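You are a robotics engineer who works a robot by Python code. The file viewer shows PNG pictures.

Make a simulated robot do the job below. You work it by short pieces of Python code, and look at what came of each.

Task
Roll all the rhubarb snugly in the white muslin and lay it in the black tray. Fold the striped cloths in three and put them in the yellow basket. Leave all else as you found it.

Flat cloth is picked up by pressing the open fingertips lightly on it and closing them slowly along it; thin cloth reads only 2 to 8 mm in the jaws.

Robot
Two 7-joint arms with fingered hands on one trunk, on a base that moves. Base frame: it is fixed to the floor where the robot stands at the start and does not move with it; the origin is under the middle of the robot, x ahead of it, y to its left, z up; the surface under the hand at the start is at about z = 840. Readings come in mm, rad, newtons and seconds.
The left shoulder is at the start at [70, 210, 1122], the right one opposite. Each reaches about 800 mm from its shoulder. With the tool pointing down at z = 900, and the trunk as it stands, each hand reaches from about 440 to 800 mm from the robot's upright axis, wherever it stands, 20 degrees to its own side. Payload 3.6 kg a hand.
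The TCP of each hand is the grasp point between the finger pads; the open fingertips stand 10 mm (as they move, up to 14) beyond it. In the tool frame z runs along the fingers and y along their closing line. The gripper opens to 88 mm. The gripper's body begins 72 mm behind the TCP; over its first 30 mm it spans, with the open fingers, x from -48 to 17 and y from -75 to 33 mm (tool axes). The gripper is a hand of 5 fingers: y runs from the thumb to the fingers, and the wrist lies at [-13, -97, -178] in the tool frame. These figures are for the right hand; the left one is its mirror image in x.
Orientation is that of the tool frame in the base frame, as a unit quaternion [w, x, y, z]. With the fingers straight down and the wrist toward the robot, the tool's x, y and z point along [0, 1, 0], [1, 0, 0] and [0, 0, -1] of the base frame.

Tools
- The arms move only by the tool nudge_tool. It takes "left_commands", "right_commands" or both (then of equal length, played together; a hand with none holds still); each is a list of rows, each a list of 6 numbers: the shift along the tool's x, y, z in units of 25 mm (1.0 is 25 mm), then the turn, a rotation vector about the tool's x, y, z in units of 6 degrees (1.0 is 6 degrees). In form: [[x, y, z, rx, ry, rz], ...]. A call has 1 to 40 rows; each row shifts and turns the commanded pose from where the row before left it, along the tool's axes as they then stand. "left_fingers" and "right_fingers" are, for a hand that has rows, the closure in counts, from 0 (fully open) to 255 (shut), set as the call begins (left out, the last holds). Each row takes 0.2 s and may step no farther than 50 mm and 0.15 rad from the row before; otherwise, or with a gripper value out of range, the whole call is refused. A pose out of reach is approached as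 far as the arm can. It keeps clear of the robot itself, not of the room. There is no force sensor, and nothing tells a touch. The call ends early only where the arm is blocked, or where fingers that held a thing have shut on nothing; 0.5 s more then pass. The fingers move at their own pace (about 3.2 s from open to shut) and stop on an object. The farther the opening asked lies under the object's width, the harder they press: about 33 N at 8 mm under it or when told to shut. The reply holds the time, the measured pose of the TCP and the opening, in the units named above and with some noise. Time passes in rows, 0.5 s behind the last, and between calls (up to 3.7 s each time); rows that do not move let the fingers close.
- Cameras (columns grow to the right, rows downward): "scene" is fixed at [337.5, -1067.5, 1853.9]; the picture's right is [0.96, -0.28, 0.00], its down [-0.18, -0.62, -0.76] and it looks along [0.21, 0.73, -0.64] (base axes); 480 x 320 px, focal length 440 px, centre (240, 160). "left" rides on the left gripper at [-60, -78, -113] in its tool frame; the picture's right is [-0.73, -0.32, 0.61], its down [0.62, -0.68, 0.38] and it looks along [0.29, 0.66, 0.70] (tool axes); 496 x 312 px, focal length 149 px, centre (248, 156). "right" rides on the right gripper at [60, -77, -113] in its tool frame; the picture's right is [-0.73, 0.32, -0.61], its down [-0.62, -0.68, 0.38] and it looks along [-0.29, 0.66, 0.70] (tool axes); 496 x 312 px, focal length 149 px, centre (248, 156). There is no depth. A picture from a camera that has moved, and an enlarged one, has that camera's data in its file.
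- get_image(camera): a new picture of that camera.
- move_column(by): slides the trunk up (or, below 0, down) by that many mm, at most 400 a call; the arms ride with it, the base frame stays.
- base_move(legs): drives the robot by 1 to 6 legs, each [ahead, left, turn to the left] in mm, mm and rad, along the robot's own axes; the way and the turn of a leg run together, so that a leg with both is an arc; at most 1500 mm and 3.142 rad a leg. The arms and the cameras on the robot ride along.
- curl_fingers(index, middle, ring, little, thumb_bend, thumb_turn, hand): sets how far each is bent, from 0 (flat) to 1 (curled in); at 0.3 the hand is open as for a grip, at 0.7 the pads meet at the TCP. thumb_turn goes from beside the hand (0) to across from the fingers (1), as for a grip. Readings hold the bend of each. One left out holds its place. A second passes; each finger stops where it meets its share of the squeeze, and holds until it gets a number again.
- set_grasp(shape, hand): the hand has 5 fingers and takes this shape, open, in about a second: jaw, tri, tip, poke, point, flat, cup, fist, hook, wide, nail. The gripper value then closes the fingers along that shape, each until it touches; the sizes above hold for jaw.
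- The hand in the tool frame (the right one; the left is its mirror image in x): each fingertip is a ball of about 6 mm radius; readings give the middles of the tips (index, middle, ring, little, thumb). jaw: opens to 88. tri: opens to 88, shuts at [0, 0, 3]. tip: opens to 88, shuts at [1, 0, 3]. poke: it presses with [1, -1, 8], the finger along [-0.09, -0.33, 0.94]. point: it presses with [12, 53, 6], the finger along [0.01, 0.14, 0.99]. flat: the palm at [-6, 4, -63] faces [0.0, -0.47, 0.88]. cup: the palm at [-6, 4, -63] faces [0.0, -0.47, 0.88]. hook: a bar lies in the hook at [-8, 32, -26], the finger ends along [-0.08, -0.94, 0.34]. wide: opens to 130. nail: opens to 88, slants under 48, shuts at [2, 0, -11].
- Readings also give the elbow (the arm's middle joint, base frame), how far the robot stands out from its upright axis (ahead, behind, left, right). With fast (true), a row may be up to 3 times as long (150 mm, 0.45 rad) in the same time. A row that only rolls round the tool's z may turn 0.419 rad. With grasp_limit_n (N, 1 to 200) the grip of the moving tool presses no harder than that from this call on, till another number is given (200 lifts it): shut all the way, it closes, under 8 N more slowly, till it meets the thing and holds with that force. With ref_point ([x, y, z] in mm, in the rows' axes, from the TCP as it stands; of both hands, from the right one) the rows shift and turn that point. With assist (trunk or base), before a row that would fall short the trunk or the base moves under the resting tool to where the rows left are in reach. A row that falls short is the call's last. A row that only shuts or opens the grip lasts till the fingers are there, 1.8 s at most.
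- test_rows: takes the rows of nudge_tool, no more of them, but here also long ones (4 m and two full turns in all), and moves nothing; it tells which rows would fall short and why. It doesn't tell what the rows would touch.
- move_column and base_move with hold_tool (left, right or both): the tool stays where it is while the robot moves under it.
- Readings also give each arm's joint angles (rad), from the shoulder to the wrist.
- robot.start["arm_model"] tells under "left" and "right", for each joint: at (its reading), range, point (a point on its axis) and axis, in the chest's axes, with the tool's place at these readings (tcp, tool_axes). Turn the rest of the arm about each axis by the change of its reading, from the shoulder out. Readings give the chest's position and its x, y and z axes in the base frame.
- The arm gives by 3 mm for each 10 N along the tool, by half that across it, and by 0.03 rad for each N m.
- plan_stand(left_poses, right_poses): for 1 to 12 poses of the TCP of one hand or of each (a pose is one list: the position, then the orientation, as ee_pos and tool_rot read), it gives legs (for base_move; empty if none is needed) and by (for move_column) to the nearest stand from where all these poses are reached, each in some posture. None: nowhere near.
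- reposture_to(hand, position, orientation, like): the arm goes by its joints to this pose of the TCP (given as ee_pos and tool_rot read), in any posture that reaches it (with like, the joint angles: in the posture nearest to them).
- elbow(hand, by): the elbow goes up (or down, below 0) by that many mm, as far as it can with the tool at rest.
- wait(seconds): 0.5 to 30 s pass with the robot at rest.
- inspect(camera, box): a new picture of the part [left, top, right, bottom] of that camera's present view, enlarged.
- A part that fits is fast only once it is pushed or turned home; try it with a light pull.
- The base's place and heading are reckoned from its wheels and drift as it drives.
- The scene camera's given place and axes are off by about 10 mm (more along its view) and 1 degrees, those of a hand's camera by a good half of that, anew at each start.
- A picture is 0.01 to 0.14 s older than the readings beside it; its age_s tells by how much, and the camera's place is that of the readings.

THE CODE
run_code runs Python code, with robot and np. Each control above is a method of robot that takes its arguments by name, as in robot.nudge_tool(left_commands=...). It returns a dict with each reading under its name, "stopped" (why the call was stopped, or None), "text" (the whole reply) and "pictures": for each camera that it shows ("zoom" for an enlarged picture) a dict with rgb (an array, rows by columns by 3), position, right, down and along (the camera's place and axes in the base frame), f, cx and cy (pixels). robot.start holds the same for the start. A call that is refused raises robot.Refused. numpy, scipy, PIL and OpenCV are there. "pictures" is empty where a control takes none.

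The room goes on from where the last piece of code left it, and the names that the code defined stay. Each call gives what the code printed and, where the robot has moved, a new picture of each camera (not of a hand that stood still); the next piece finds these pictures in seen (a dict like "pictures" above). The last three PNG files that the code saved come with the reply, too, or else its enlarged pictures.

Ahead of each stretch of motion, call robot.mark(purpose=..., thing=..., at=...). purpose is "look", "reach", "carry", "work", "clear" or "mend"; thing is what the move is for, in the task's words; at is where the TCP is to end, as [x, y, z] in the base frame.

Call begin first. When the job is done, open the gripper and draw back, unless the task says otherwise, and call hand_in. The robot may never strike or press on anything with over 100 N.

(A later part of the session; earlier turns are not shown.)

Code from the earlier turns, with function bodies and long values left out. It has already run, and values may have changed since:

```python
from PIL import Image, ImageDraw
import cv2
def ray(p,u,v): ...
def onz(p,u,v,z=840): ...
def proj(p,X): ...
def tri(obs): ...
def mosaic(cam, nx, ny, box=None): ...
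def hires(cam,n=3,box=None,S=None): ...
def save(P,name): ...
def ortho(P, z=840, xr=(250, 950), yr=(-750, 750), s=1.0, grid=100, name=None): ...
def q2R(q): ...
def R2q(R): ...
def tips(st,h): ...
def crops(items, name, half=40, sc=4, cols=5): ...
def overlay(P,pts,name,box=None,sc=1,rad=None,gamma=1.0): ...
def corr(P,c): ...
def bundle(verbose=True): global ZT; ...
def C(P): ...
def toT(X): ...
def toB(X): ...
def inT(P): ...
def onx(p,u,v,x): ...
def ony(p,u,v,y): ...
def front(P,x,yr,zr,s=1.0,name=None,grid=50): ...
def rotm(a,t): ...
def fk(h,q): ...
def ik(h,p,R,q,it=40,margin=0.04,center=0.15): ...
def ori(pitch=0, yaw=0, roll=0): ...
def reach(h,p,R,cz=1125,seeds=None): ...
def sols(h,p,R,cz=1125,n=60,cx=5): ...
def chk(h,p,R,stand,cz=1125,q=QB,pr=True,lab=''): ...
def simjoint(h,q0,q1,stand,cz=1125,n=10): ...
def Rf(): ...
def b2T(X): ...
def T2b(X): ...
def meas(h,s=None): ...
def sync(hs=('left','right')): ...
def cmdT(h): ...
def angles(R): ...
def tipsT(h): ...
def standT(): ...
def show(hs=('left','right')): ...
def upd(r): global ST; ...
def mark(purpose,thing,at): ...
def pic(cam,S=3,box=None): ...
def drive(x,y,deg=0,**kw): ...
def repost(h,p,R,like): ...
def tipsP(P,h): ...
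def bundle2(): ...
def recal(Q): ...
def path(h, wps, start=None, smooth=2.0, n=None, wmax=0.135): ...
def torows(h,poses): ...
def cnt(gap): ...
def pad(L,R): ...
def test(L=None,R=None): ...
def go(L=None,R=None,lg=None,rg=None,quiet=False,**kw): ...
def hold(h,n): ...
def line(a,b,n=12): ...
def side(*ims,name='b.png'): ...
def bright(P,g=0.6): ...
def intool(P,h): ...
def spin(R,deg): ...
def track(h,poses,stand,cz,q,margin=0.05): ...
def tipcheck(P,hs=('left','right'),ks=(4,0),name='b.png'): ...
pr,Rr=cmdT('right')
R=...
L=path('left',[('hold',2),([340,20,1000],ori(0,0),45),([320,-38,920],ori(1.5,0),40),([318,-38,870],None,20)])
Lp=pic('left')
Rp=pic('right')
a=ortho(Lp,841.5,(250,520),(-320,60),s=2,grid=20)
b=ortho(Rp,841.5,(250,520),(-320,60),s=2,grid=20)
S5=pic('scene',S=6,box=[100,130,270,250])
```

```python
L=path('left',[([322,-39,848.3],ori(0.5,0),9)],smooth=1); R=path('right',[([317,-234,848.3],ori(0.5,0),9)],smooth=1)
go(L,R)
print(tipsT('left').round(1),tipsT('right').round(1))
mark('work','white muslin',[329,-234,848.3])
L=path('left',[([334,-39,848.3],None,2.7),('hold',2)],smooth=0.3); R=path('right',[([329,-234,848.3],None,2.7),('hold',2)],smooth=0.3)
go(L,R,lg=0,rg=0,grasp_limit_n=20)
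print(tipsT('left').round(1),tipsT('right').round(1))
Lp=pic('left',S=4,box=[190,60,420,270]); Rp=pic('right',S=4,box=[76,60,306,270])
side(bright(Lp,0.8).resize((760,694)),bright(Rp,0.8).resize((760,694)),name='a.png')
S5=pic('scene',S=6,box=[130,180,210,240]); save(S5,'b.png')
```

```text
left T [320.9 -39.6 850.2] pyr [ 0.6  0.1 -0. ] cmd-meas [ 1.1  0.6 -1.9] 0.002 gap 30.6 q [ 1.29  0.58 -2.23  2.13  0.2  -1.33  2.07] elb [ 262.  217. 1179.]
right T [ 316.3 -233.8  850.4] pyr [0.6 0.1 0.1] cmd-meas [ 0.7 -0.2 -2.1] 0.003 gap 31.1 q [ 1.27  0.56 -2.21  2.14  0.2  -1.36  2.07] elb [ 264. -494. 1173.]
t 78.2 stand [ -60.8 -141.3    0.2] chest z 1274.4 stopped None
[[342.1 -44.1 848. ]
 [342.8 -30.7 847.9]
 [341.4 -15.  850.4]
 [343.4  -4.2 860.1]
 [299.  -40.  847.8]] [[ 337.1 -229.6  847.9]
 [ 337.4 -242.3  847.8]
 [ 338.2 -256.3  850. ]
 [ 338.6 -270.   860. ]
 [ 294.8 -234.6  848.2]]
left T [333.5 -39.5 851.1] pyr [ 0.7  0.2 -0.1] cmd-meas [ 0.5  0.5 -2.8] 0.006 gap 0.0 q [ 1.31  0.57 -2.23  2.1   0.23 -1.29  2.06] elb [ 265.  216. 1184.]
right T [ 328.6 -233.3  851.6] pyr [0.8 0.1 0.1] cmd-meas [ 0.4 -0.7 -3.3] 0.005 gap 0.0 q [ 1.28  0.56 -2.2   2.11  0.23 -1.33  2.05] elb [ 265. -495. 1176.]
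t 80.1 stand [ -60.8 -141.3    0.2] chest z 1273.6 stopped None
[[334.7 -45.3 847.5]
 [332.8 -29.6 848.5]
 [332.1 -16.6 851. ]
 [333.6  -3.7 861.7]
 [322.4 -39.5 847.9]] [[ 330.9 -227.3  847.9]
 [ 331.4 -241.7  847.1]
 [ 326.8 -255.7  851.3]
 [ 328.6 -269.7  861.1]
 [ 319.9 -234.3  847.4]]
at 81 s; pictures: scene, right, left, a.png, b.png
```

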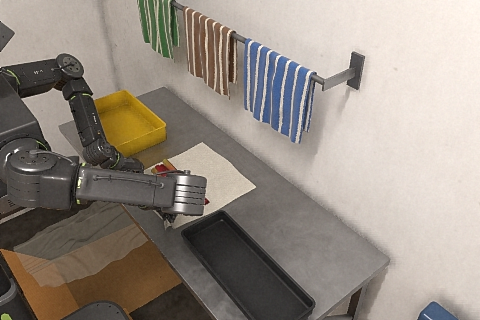

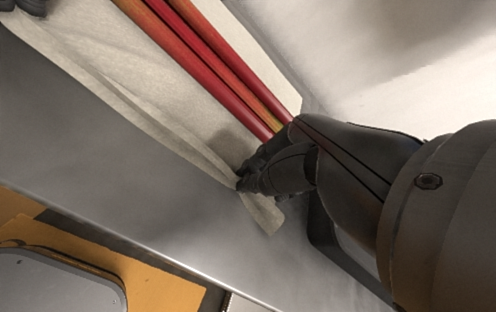

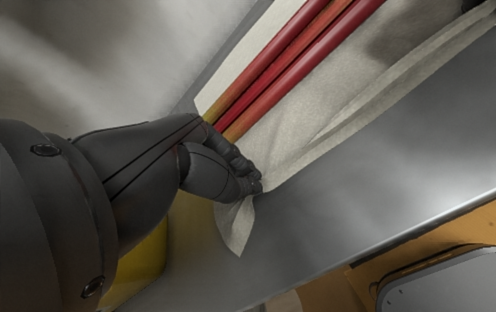

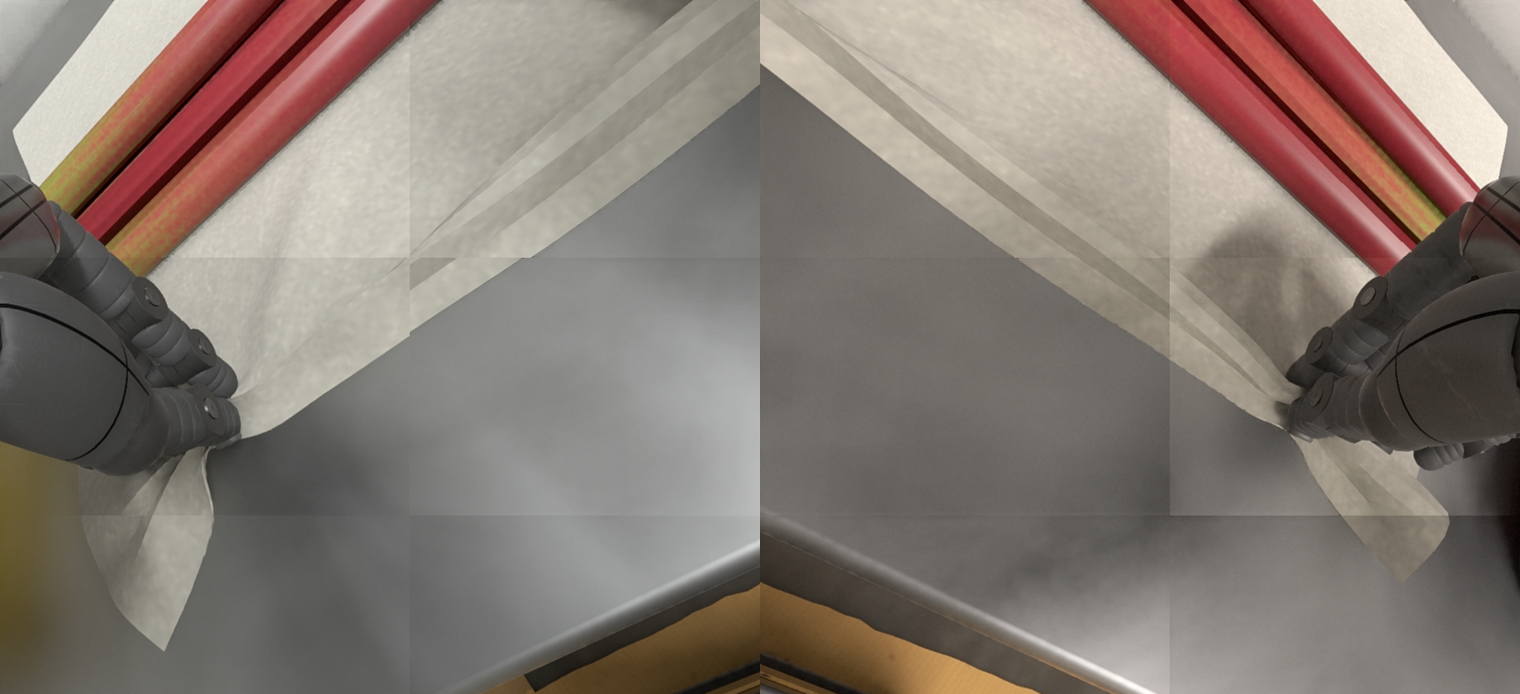

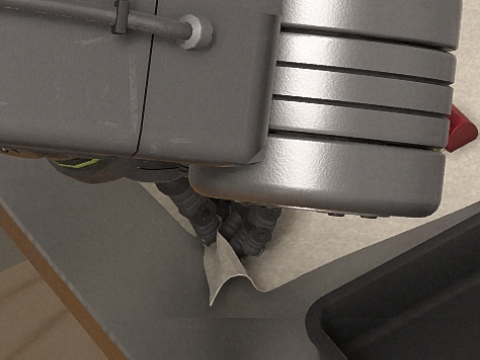

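```python
def both(wps,yl,yr,dl=0,dr=0,**kw):
    # wps: (x,z,pitch,v); the same path for both hands
    out=[]
    for h,y,d in (('left',yl,dl),('right',yr,dr)):
        out.append(path(h,[w if isinstance(w[0],str) else ([w[0]+d,y,w[1]],ori(w[2],0),w[3]) for w in wps],**kw))
    n=max(len(o) for o in out)
    if len(out[0])!=len(out[1]):
        out=[path(h,[w if isinstance(w[0],str) else ([w[0]+d,y,w[1]],ori(w[2],0),w[3]) for w in wps],n=n,**kw) for h,y,d in (('left',yl,dl),('right',yr,dr))]
    return out
L,R=both([(335,868,0,12),(355,898,-3,18),(392,915,-8,18)],-39,-234,dl=4)
mark('work','white muslin',[392,-234,915])
go(L,R)
Lp=pic('left'); Rp=pic('right')
side(bright(Lp,0.8).resize((760,478)),bright(Rp,0.8).resize((760,478)),name='a.png')
S5=pic('scene',S=6,box=[110,130,270,250]); save(S5,'b.png')
```

```text
left T [395.5 -39.6 915.1] pyr [-7.6  0.2 -0.2] cmd-meas [ 0.5  0.6 -0.1] 0.008 gap 0.0 q [ 1.55  0.6  -2.13  2.02  0.7  -1.11  1.78] elb [ 274.  223. 1248.]
right T [ 392.5 -234.2  914.9] pyr [-7.9  0.2 -0.1] cmd-meas [-0.5  0.2  0.1] 0.004 gap 0.0 q [ 1.52  0.59 -2.1   2.03  0.7  -1.14  1.78] elb [ 277. -500. 1243.]
t 83.4 stand [ -60.8 -141.3    0.2] chest z 1273.2 stopped None
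at 83 s; pictures: scene, right, left, a.png, b.png
```

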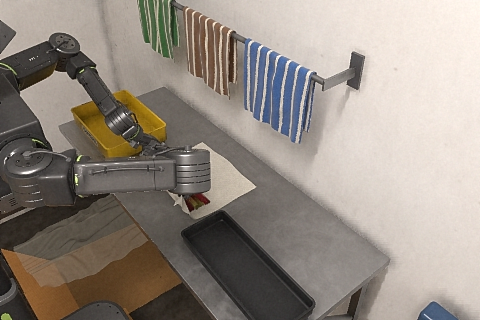

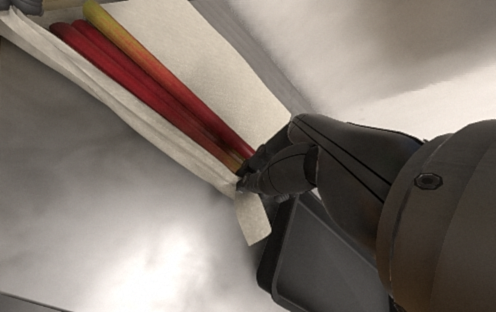

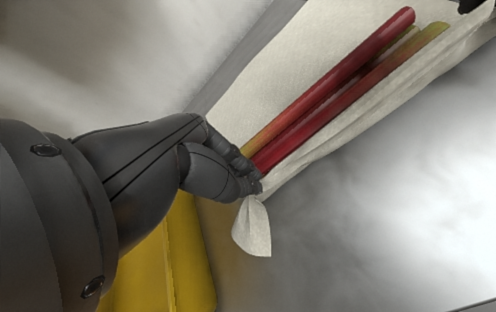

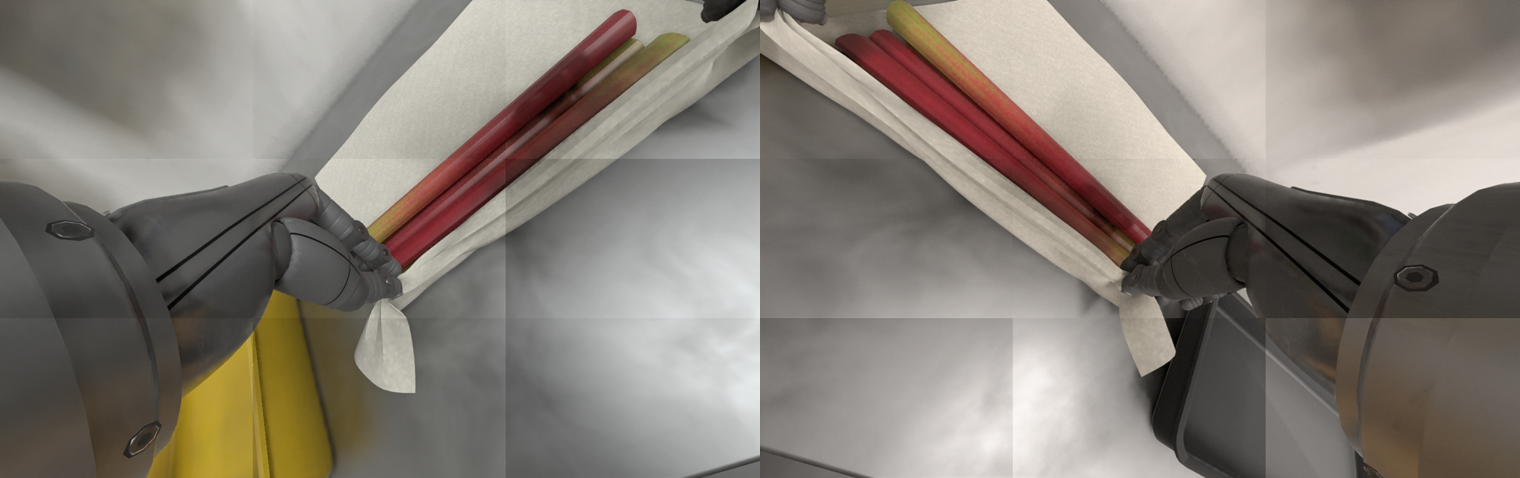

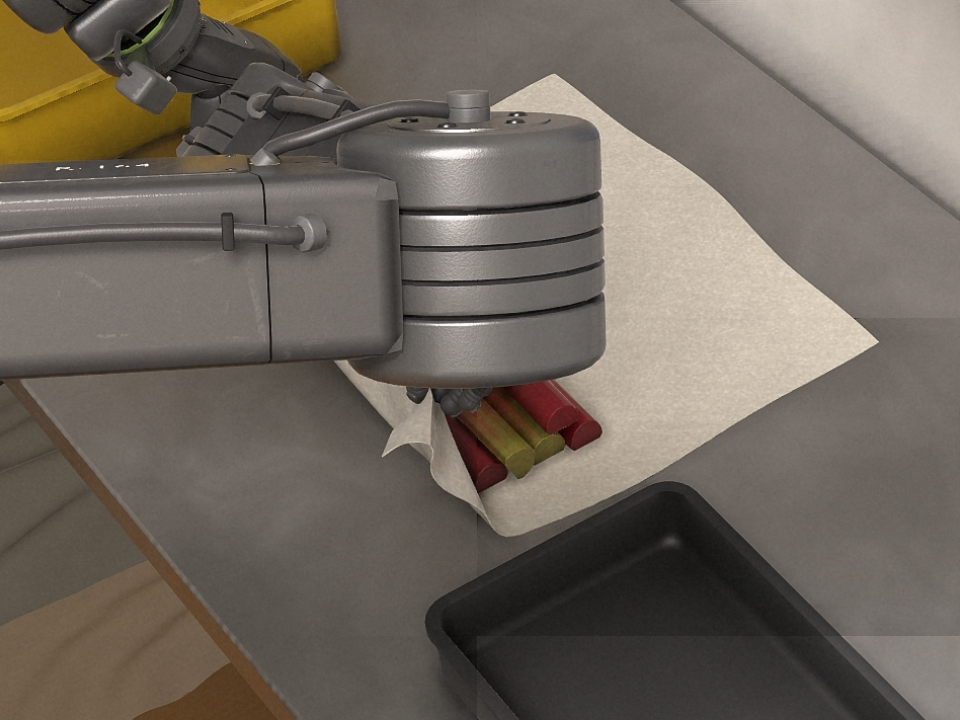

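```python
a=ortho(Lp,850,(340,540),(-320,60),s=2,grid=20); b=ortho(Rp,850,(340,540),(-320,60),s=2,grid=20)
side(Image.fromarray(a),Image.fromarray(b),name='a.png')
def section(P,y,xr,zr,s=5,name=None,grid=10):
    zs=np.arange(zr[1],zr[0],-1/s); xs=np.arange(xr[0],xr[1],1/s)
    X,Z=np.meshgrid(xs,zs); pts=np.stack([X,np.full_like(X,y),Z],-1)
    uv=proj(P,pts).astype(np.float32)-0.5; w=(pts-P['position'])@P['along']
    im=cv2.remap(P['rgb'],uv[...,0],uv[...,1],cv2.INTER_CUBIC); im[w<=0]=0
    I=Image.fromarray(im); D=ImageDraw.Draw(I,'RGBA')
    for z in range(int(np.ceil(zr[0]/grid)*grid),int(zr[1])+1,grid):
        r=(zr[1]-z)*s; D.line([(0,r),(I.width,r)],fill=(0,255,255,60)); D.text((2,r+1),str(z),fill=(0,0,255,255))
    for x in range(int(np.ceil(xr[0]/grid)*grid),int(xr[1])+1,grid):
        c=(x-xr[0])*s; D.line([(c,0),(c,I.height)],fill=(0,255,255,60)); D.text((c+2,2),str(x),fill=(0,0,255,255))
    if name: I.save(name)
    return I
section(S5,-256,(340,540),(810,930),name='b.png')
```

```text
at 83 s; pictures: a.png, b.png
```

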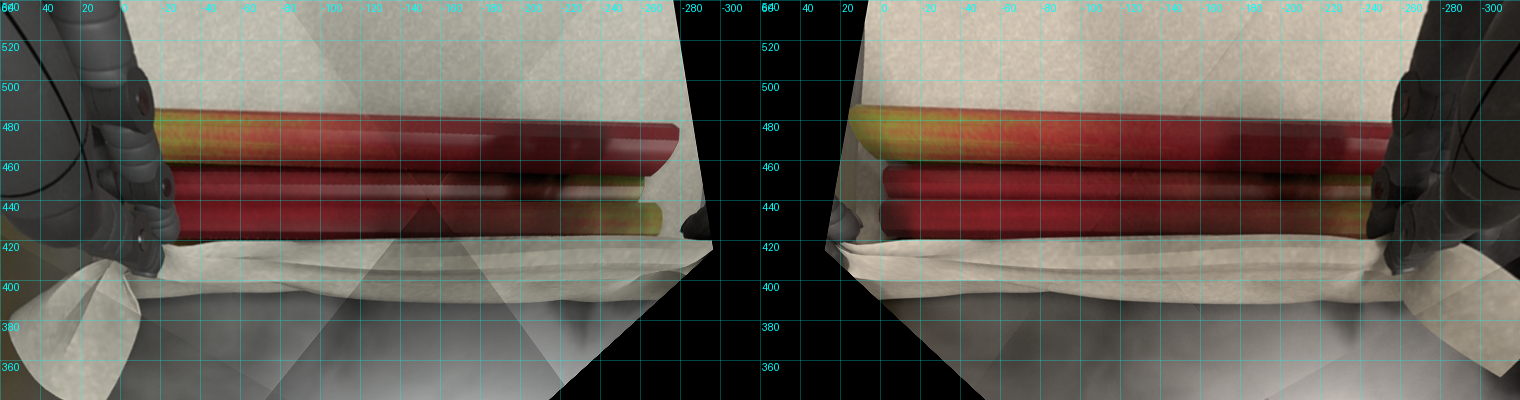

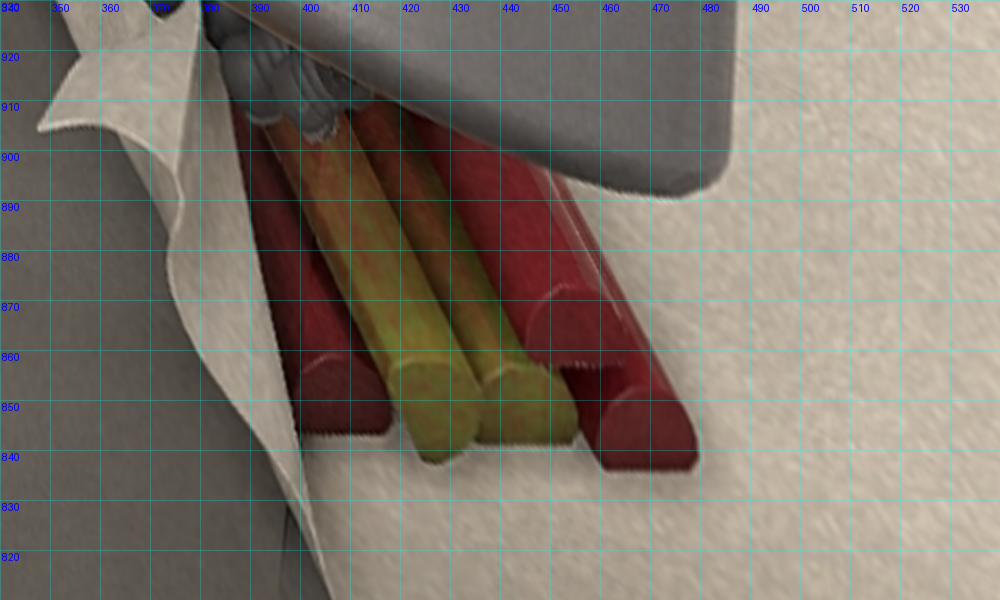

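```python
L,R=both([(412,930,-10,8),(434,942,-12,8)],-39,-234,dl=4)
mark('work','white muslin',[434,-234,942])
go(L,R)
Lp=pic('left'); Rp=pic('right')
side(bright(Lp,0.8).resize((760,478)),bright(Rp,0.8).resize((760,478)),name='a.png')
S5=pic('scene',S=6,box=[140,150,240,230]); section(S5,-256,(340,540),(810,950),name='b.png')
```

```text
left T [437.5 -39.2 941.8] pyr [-11.8  -0.1  -0.2] cmd-meas [0.5 0.2 0.2] 0.004 gap 0.0 q [ 1.63  0.57 -2.09  1.87  0.96 -1.02  1.56] elb [ 280.  214. 1272.]
right T [ 434.2 -233.6  941.8] pyr [-11.9   0.2   0.2] cmd-meas [-0.2 -0.4  0.2] 0.004 gap 0.0 q [ 1.59  0.57 -2.05  1.87  0.95 -1.06  1.56] elb [ 283. -494. 1263.]
t 85.6 stand [ -60.8 -141.3    0.2] chest z 1273.1 stopped None
at 86 s; pictures: scene, right, left, a.png, b.png
```

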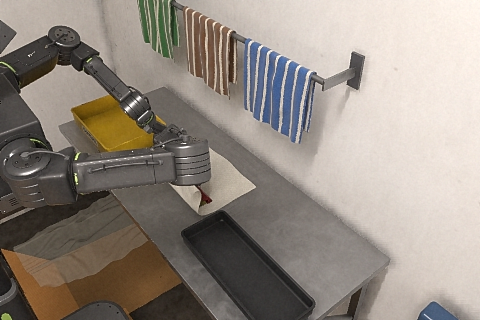

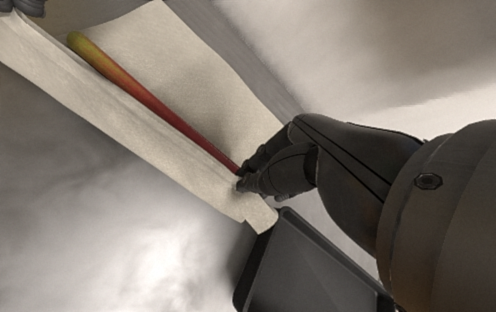

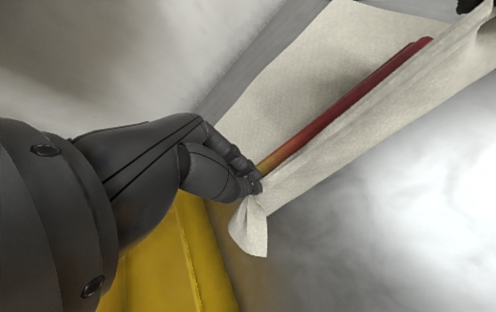

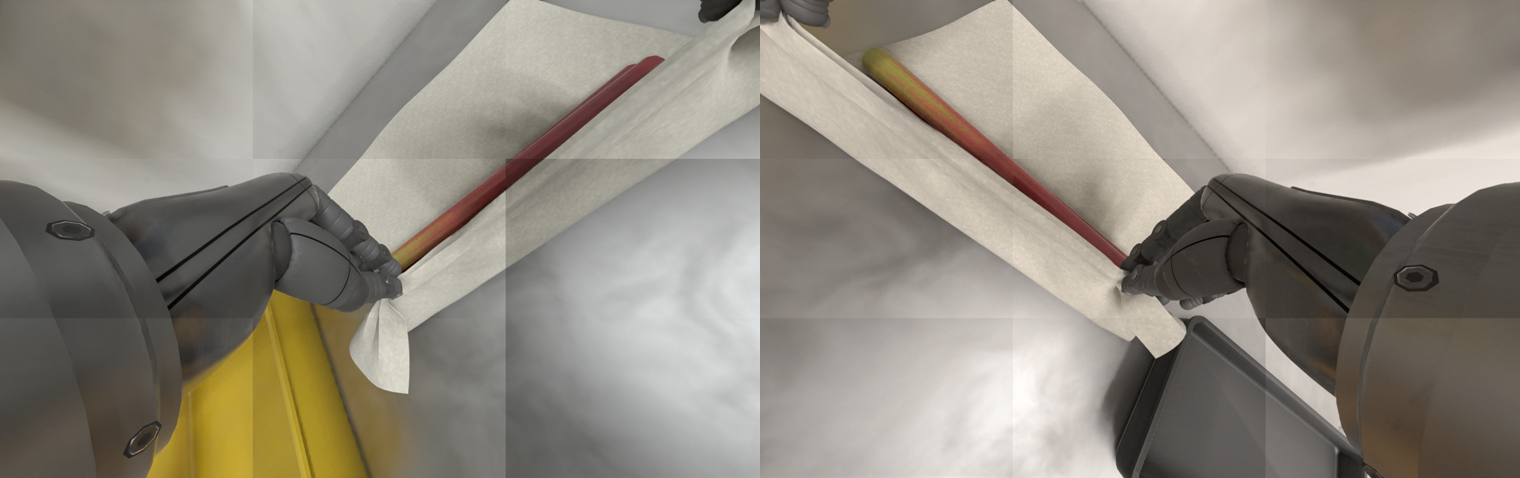

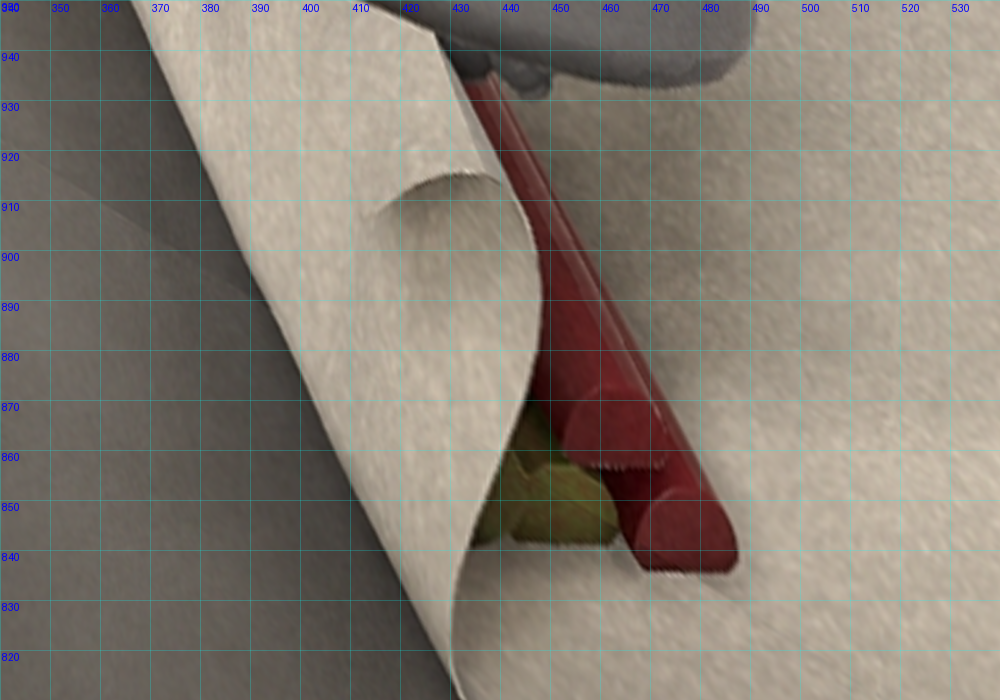

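```python
a=ortho(Lp,858,(360,540),(-320,60),s=2,grid=20); b=ortho(Rp,858,(360,540),(-320,60),s=2,grid=20)
side(Image.fromarray(a),Image.fromarray(b),name='a.png')
S5=pic('scene',S=6,box=[130,130,270,240]); save(S5,'b.png'); print(Lp['position'],Rp['position'])
```

```text
[ 383.33671838  -93.0363665  1065.03946878] [ 381.38949804 -176.22873043 1068.02435359]
at 86 s; pictures: a.png, b.png
```

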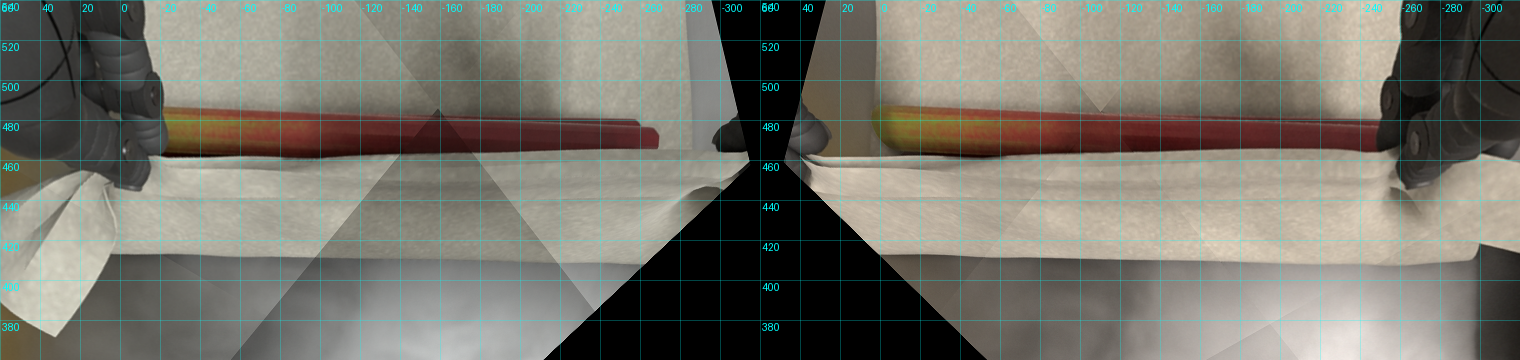

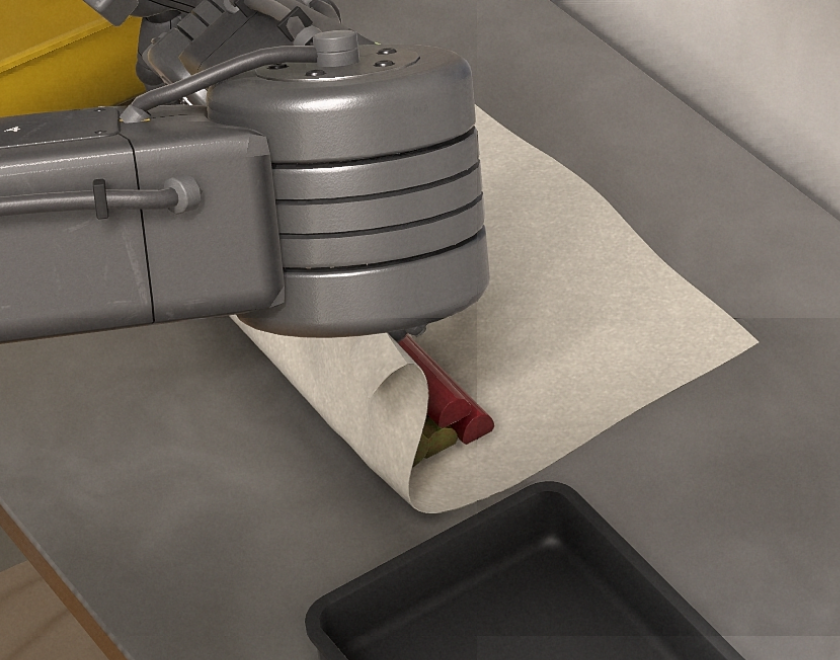

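```python
L,R=both([(472,949,-16,12),(504,932,-20,12),(517,900,-22,12)],-39,-234,dl=4)
mark('work','white muslin',[517,-234,900])
go(L,R)
Lp=pic('left'); Rp=pic('right')
a=ortho(Lp,858,(380,560),(-320,60),s=2,grid=20); b=ortho(Rp,858,(380,560),(-320,60),s=2,grid=20)
side(Image.fromarray(a),Image.fromarray(b),name='a.png')
S5=pic('scene',S=6,box=[130,130,270,240]); save(S5,'c.png'); section(S5,-256,(380,580),(810,950),name='b.png')
```

```text
left T [520.5 -39.5 899.7] pyr [-21.9  -0.1   0.1] cmd-meas [0.5 0.5 0.3] 0.003 gap 0.0 q [ 1.48  0.35 -2.02  1.22  1.4  -0.94  1.  ] elb [ 302.  152. 1231.]
right T [ 517.6 -233.2  899.9] pyr [-21.8   0.2   0. ] cmd-meas [-0.6 -0.8  0.1] 0.005 gap 0.0 q [ 1.46  0.36 -1.98  1.24  1.36 -0.96  1.02] elb [ 303. -433. 1226.]
t 88.7 stand [ -60.8 -141.3    0.2] chest z 1273.5 stopped None
at 89 s; pictures: scene, right, left, a.png, c.png, b.png
```

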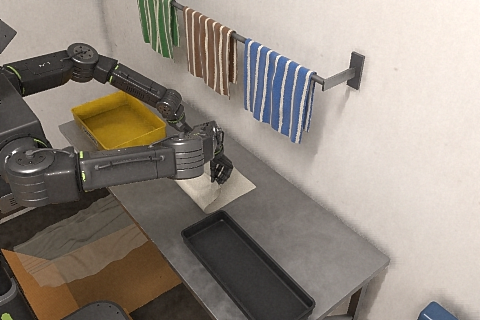

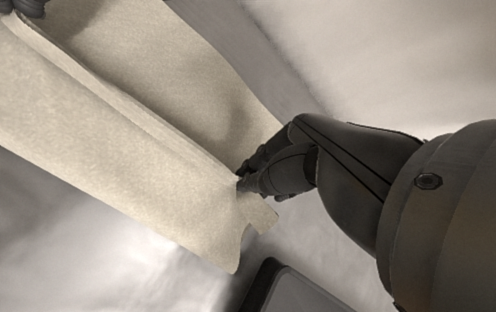

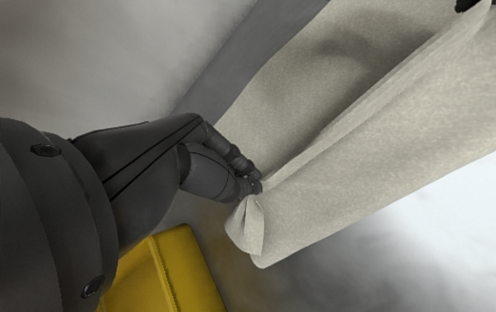

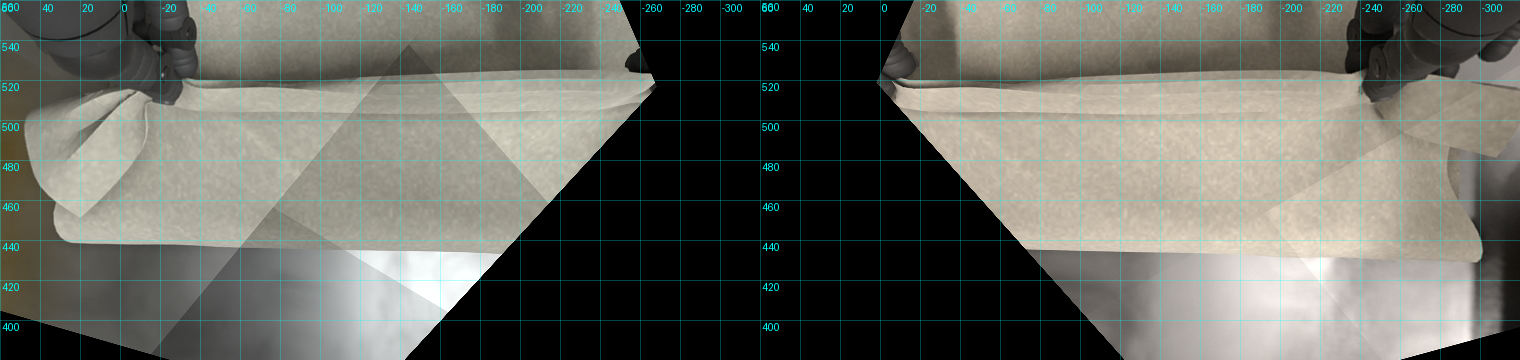

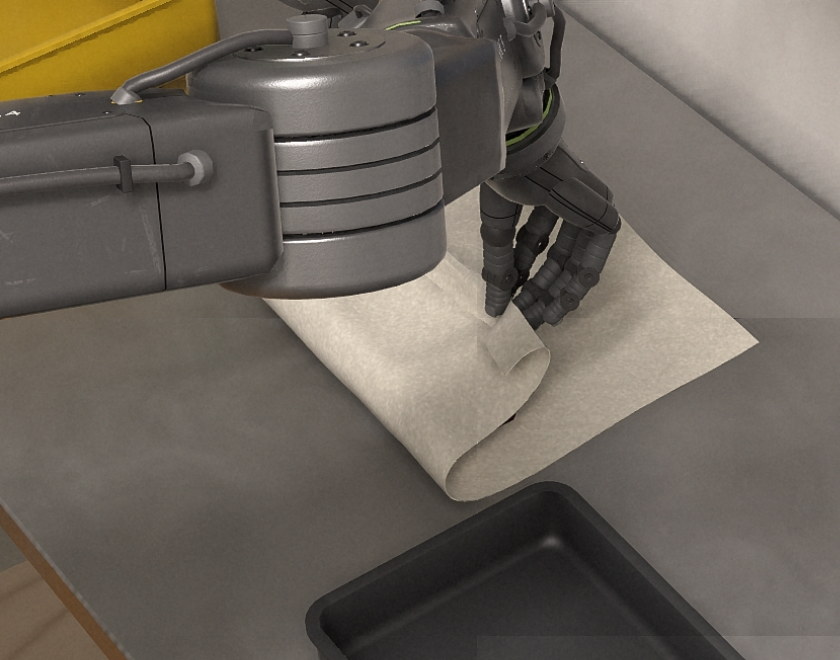

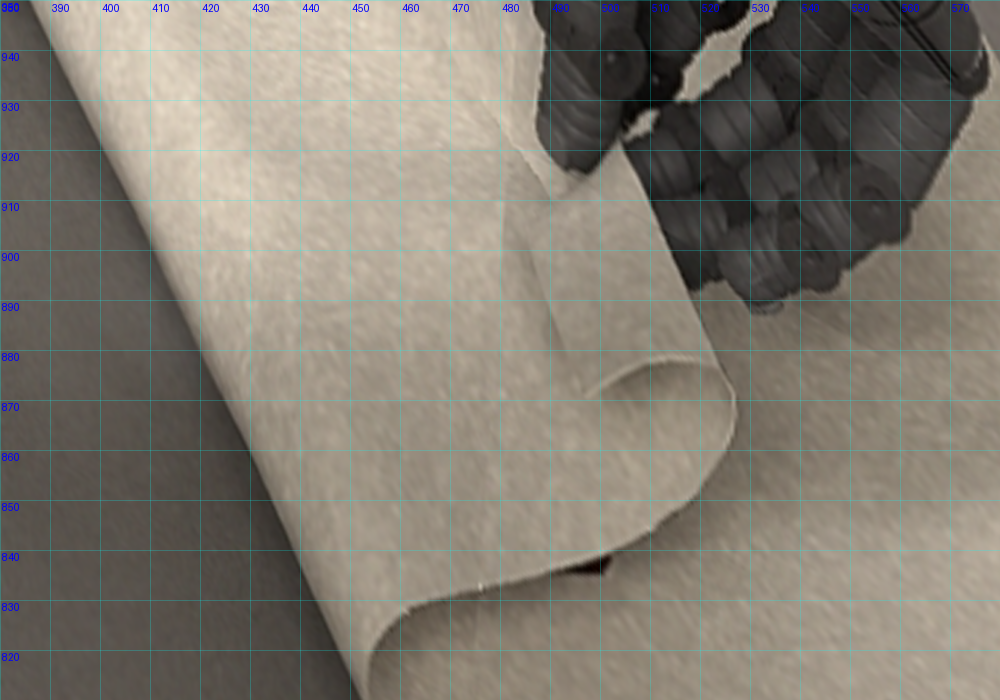

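```python
L,R=both([(521,875,-22,10),(518,858,-22,8),(511,854,-22,5)],-39,-234,dl=4,smooth=1.5)
mark('work','white muslin',[511,-234,854])
go(L,R)
print(tipsT('left').round(1),tipsT('right').round(1))
Lp=pic('left'); Rp=pic('right')
a=ortho(Lp,858,(380,560),(-320,60),s=2,grid=20); b=ortho(Rp,858,(380,560),(-320,60),s=2,grid=20)
side(Image.fromarray(a),Image.fromarray(b),name='a.png')
S5=pic('scene',S=6,box=[130,130,270,240]); save(S5,'c.png'); section(S5,-292,(400,560),(820,920),name='b.png')
```

```text
left T [515.3 -39.7 853.7] pyr [-22.   -0.2   0.3] cmd-meas [-0.3  0.7  0.3] 0.005 gap 0.0 q [ 1.38  0.32 -2.02  1.13  1.36 -0.87  0.99] elb [ 300.  141. 1202.]
right T [ 511.7 -233.4  853.8] pyr [-21.8   0.2   0. ] cmd-meas [-0.7 -0.6  0.2] 0.005 gap 0.0 q [ 1.37  0.31 -2.01  1.16  1.33 -0.88  1.03] elb [ 302. -421. 1201.]
t 90.6 stand [ -60.8 -141.3    0.2] chest z 1275.3 stopped None
[[513.8 -45.7 851. ]
 [511.4 -29.8 853.3]
 [514.1 -16.6 854.5]
 [519.7  -3.9 863.5]
 [506.4 -39.1 853.8]] [[ 512.5 -227.4  850.1]
 [ 511.1 -241.   848.7]
 [ 509.9 -255.8  854.3]
 [ 515.5 -269.8  862.7]
 [ 504.8 -233.5  852.2]]
at 91 s; pictures: scene, right, left, a.png, c.png, b.png
```

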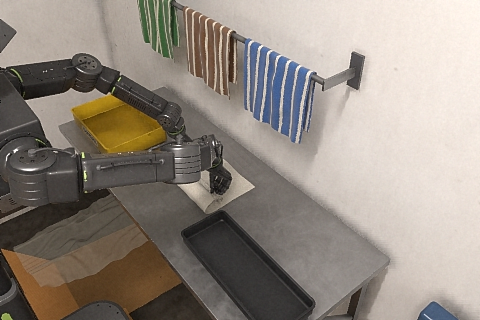

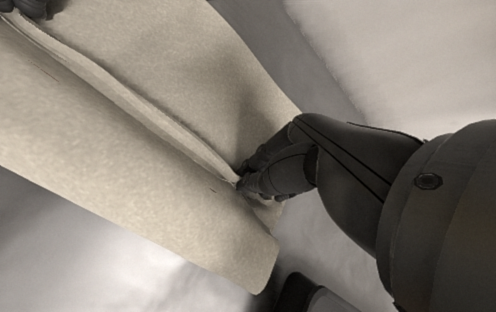

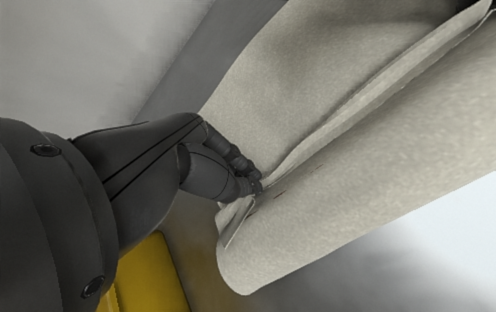

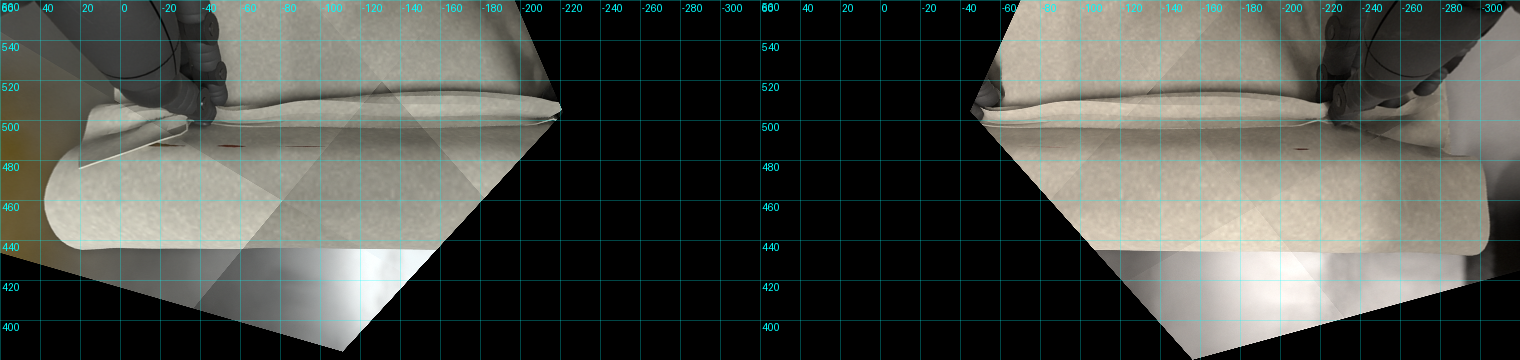

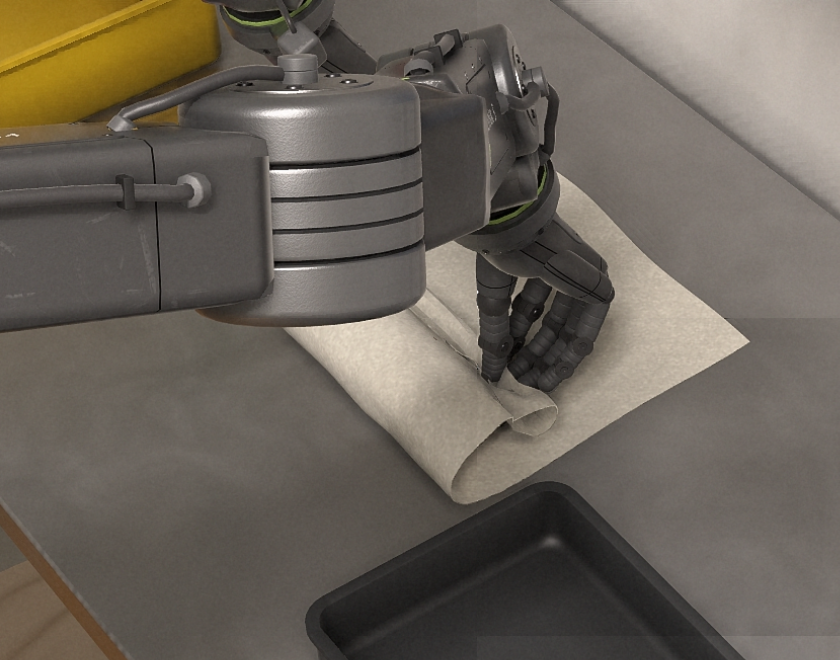

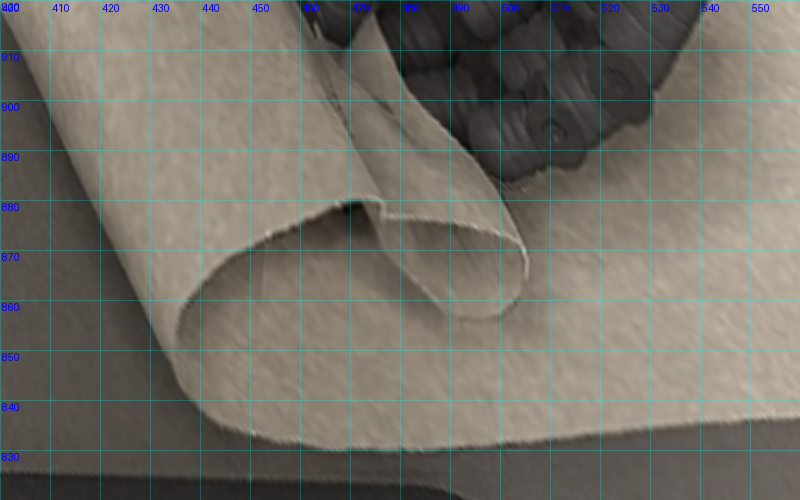

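```python
pr,Rr=cmdT('right')
R=path('right',[(pr+[5,0,4],None,5),(pr+[14,0,26],ori(-18,0),9),([500,-228,897],ori(-8,0),9),([472,-222,895],ori(3,0),7),([470,-222,854.5],ori(3,0),11)],smooth=1.5)
test(R=R)
mark('reach','white muslin',[470,-222,854.5])
go(R=R,rg=88)
print(tipsT('right').round(1))
def views(xr=(380,560),ys=-292,z=858,box=[130,130,270,240]):
    global Lp,Rp,S5
    Lp=pic('left'); Rp=pic('right')
    a=ortho(Lp,z,xr,(-320,60),s=2,grid=20); b=ortho(Rp,z,xr,(-320,60),s=2,grid=20)
    side(Image.fromarray(a),Image.fromarray(b),name='a.png')
    S5=pic('scene',S=6,box=box); side(Image.fromarray(S5['rgb']),section(S5,ys,(xr[0],xr[1]),(820,930),s=4),name='b.png')
views()
```

```text
TEST 17 rows: every row is in reach
right fingertips at the last pose, as now bent (base frame): [[517.0, -30.0, 852.0], [522.0, -42.0, 850.0], [523.0, -58.0, 855.0], [529.0, -70.0, 865.0], [511.0, -38.0, 850.0]]
right T [ 470.7 -221.5  854.5] pyr [3.1 0.1 0.1] cmd-meas [-0.7 -0.5 -0. ] 0.003 gap 88.1 q [ 1.37  0.44 -2.13  1.67  0.42 -1.    1.87] elb [ 289. -460. 1198.]
t 94.7 stand [ -60.8 -141.3    0.2] chest z 1273.4 stopped None
[[ 520.5 -217.1  854.9]
 [ 521.6 -229.3  854. ]
 [ 522.3 -244.7  857.2]
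 [ 517.1 -257.5  873.1]
 [ 420.2 -221.1  849.9]]
at 95 s; pictures: scene, right, a.png, b.png
```

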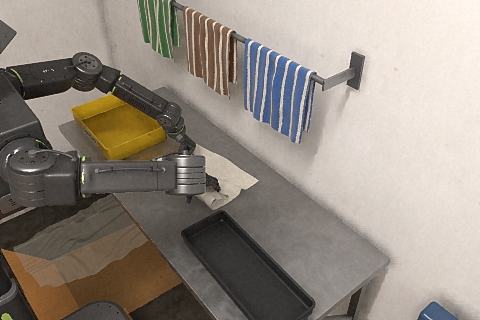

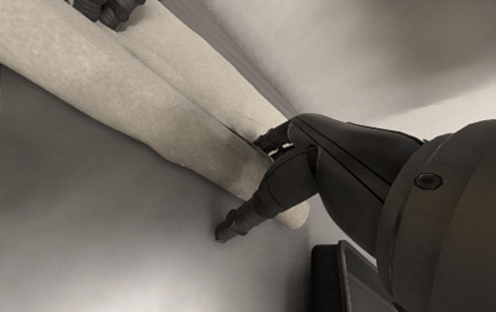

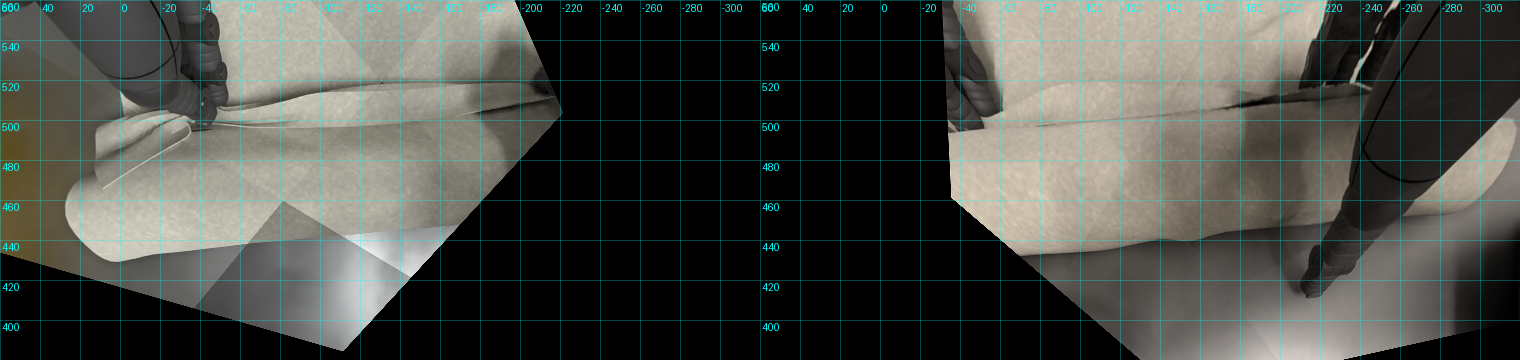

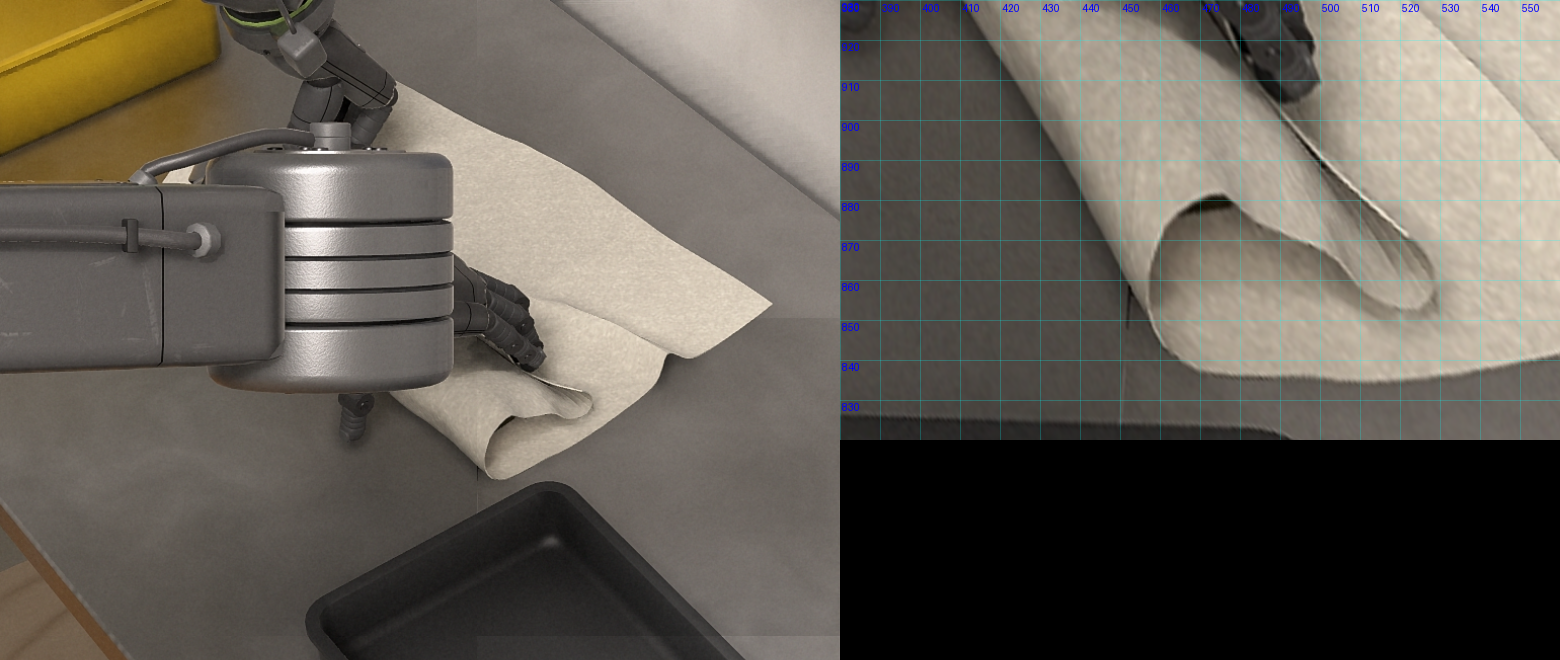

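```python
mark('work','white muslin',[470,-222,854])
go(R=path('right',[([470,-222,854],ori(1,0),5),('hold',7)],smooth=1),rg=40,grasp_limit_n=10)
print(tipsT('right').round(1))
views()
```

```text
right T [ 473.2 -220.7  861.2] pyr [2.3 0.3 0.1] cmd-meas [-3.2 -1.3 -7.2] 0.024 gap 45.8 q [ 1.39  0.44 -2.12  1.67  0.47 -0.99  1.84] elb [ 290. -459. 1203.]
t 97.1 stand [ -60.8 -141.3    0.2] chest z 1273.5 stopped None
[[ 503.9 -215.3  859. ]
 [ 504.1 -231.   860.9]
 [ 501.9 -243.5  862.2]
 [ 498.4 -256.4  872.9]
 [ 447.1 -220.9  858. ]]
at 97 s; pictures: scene, right, a.png, b.png
```

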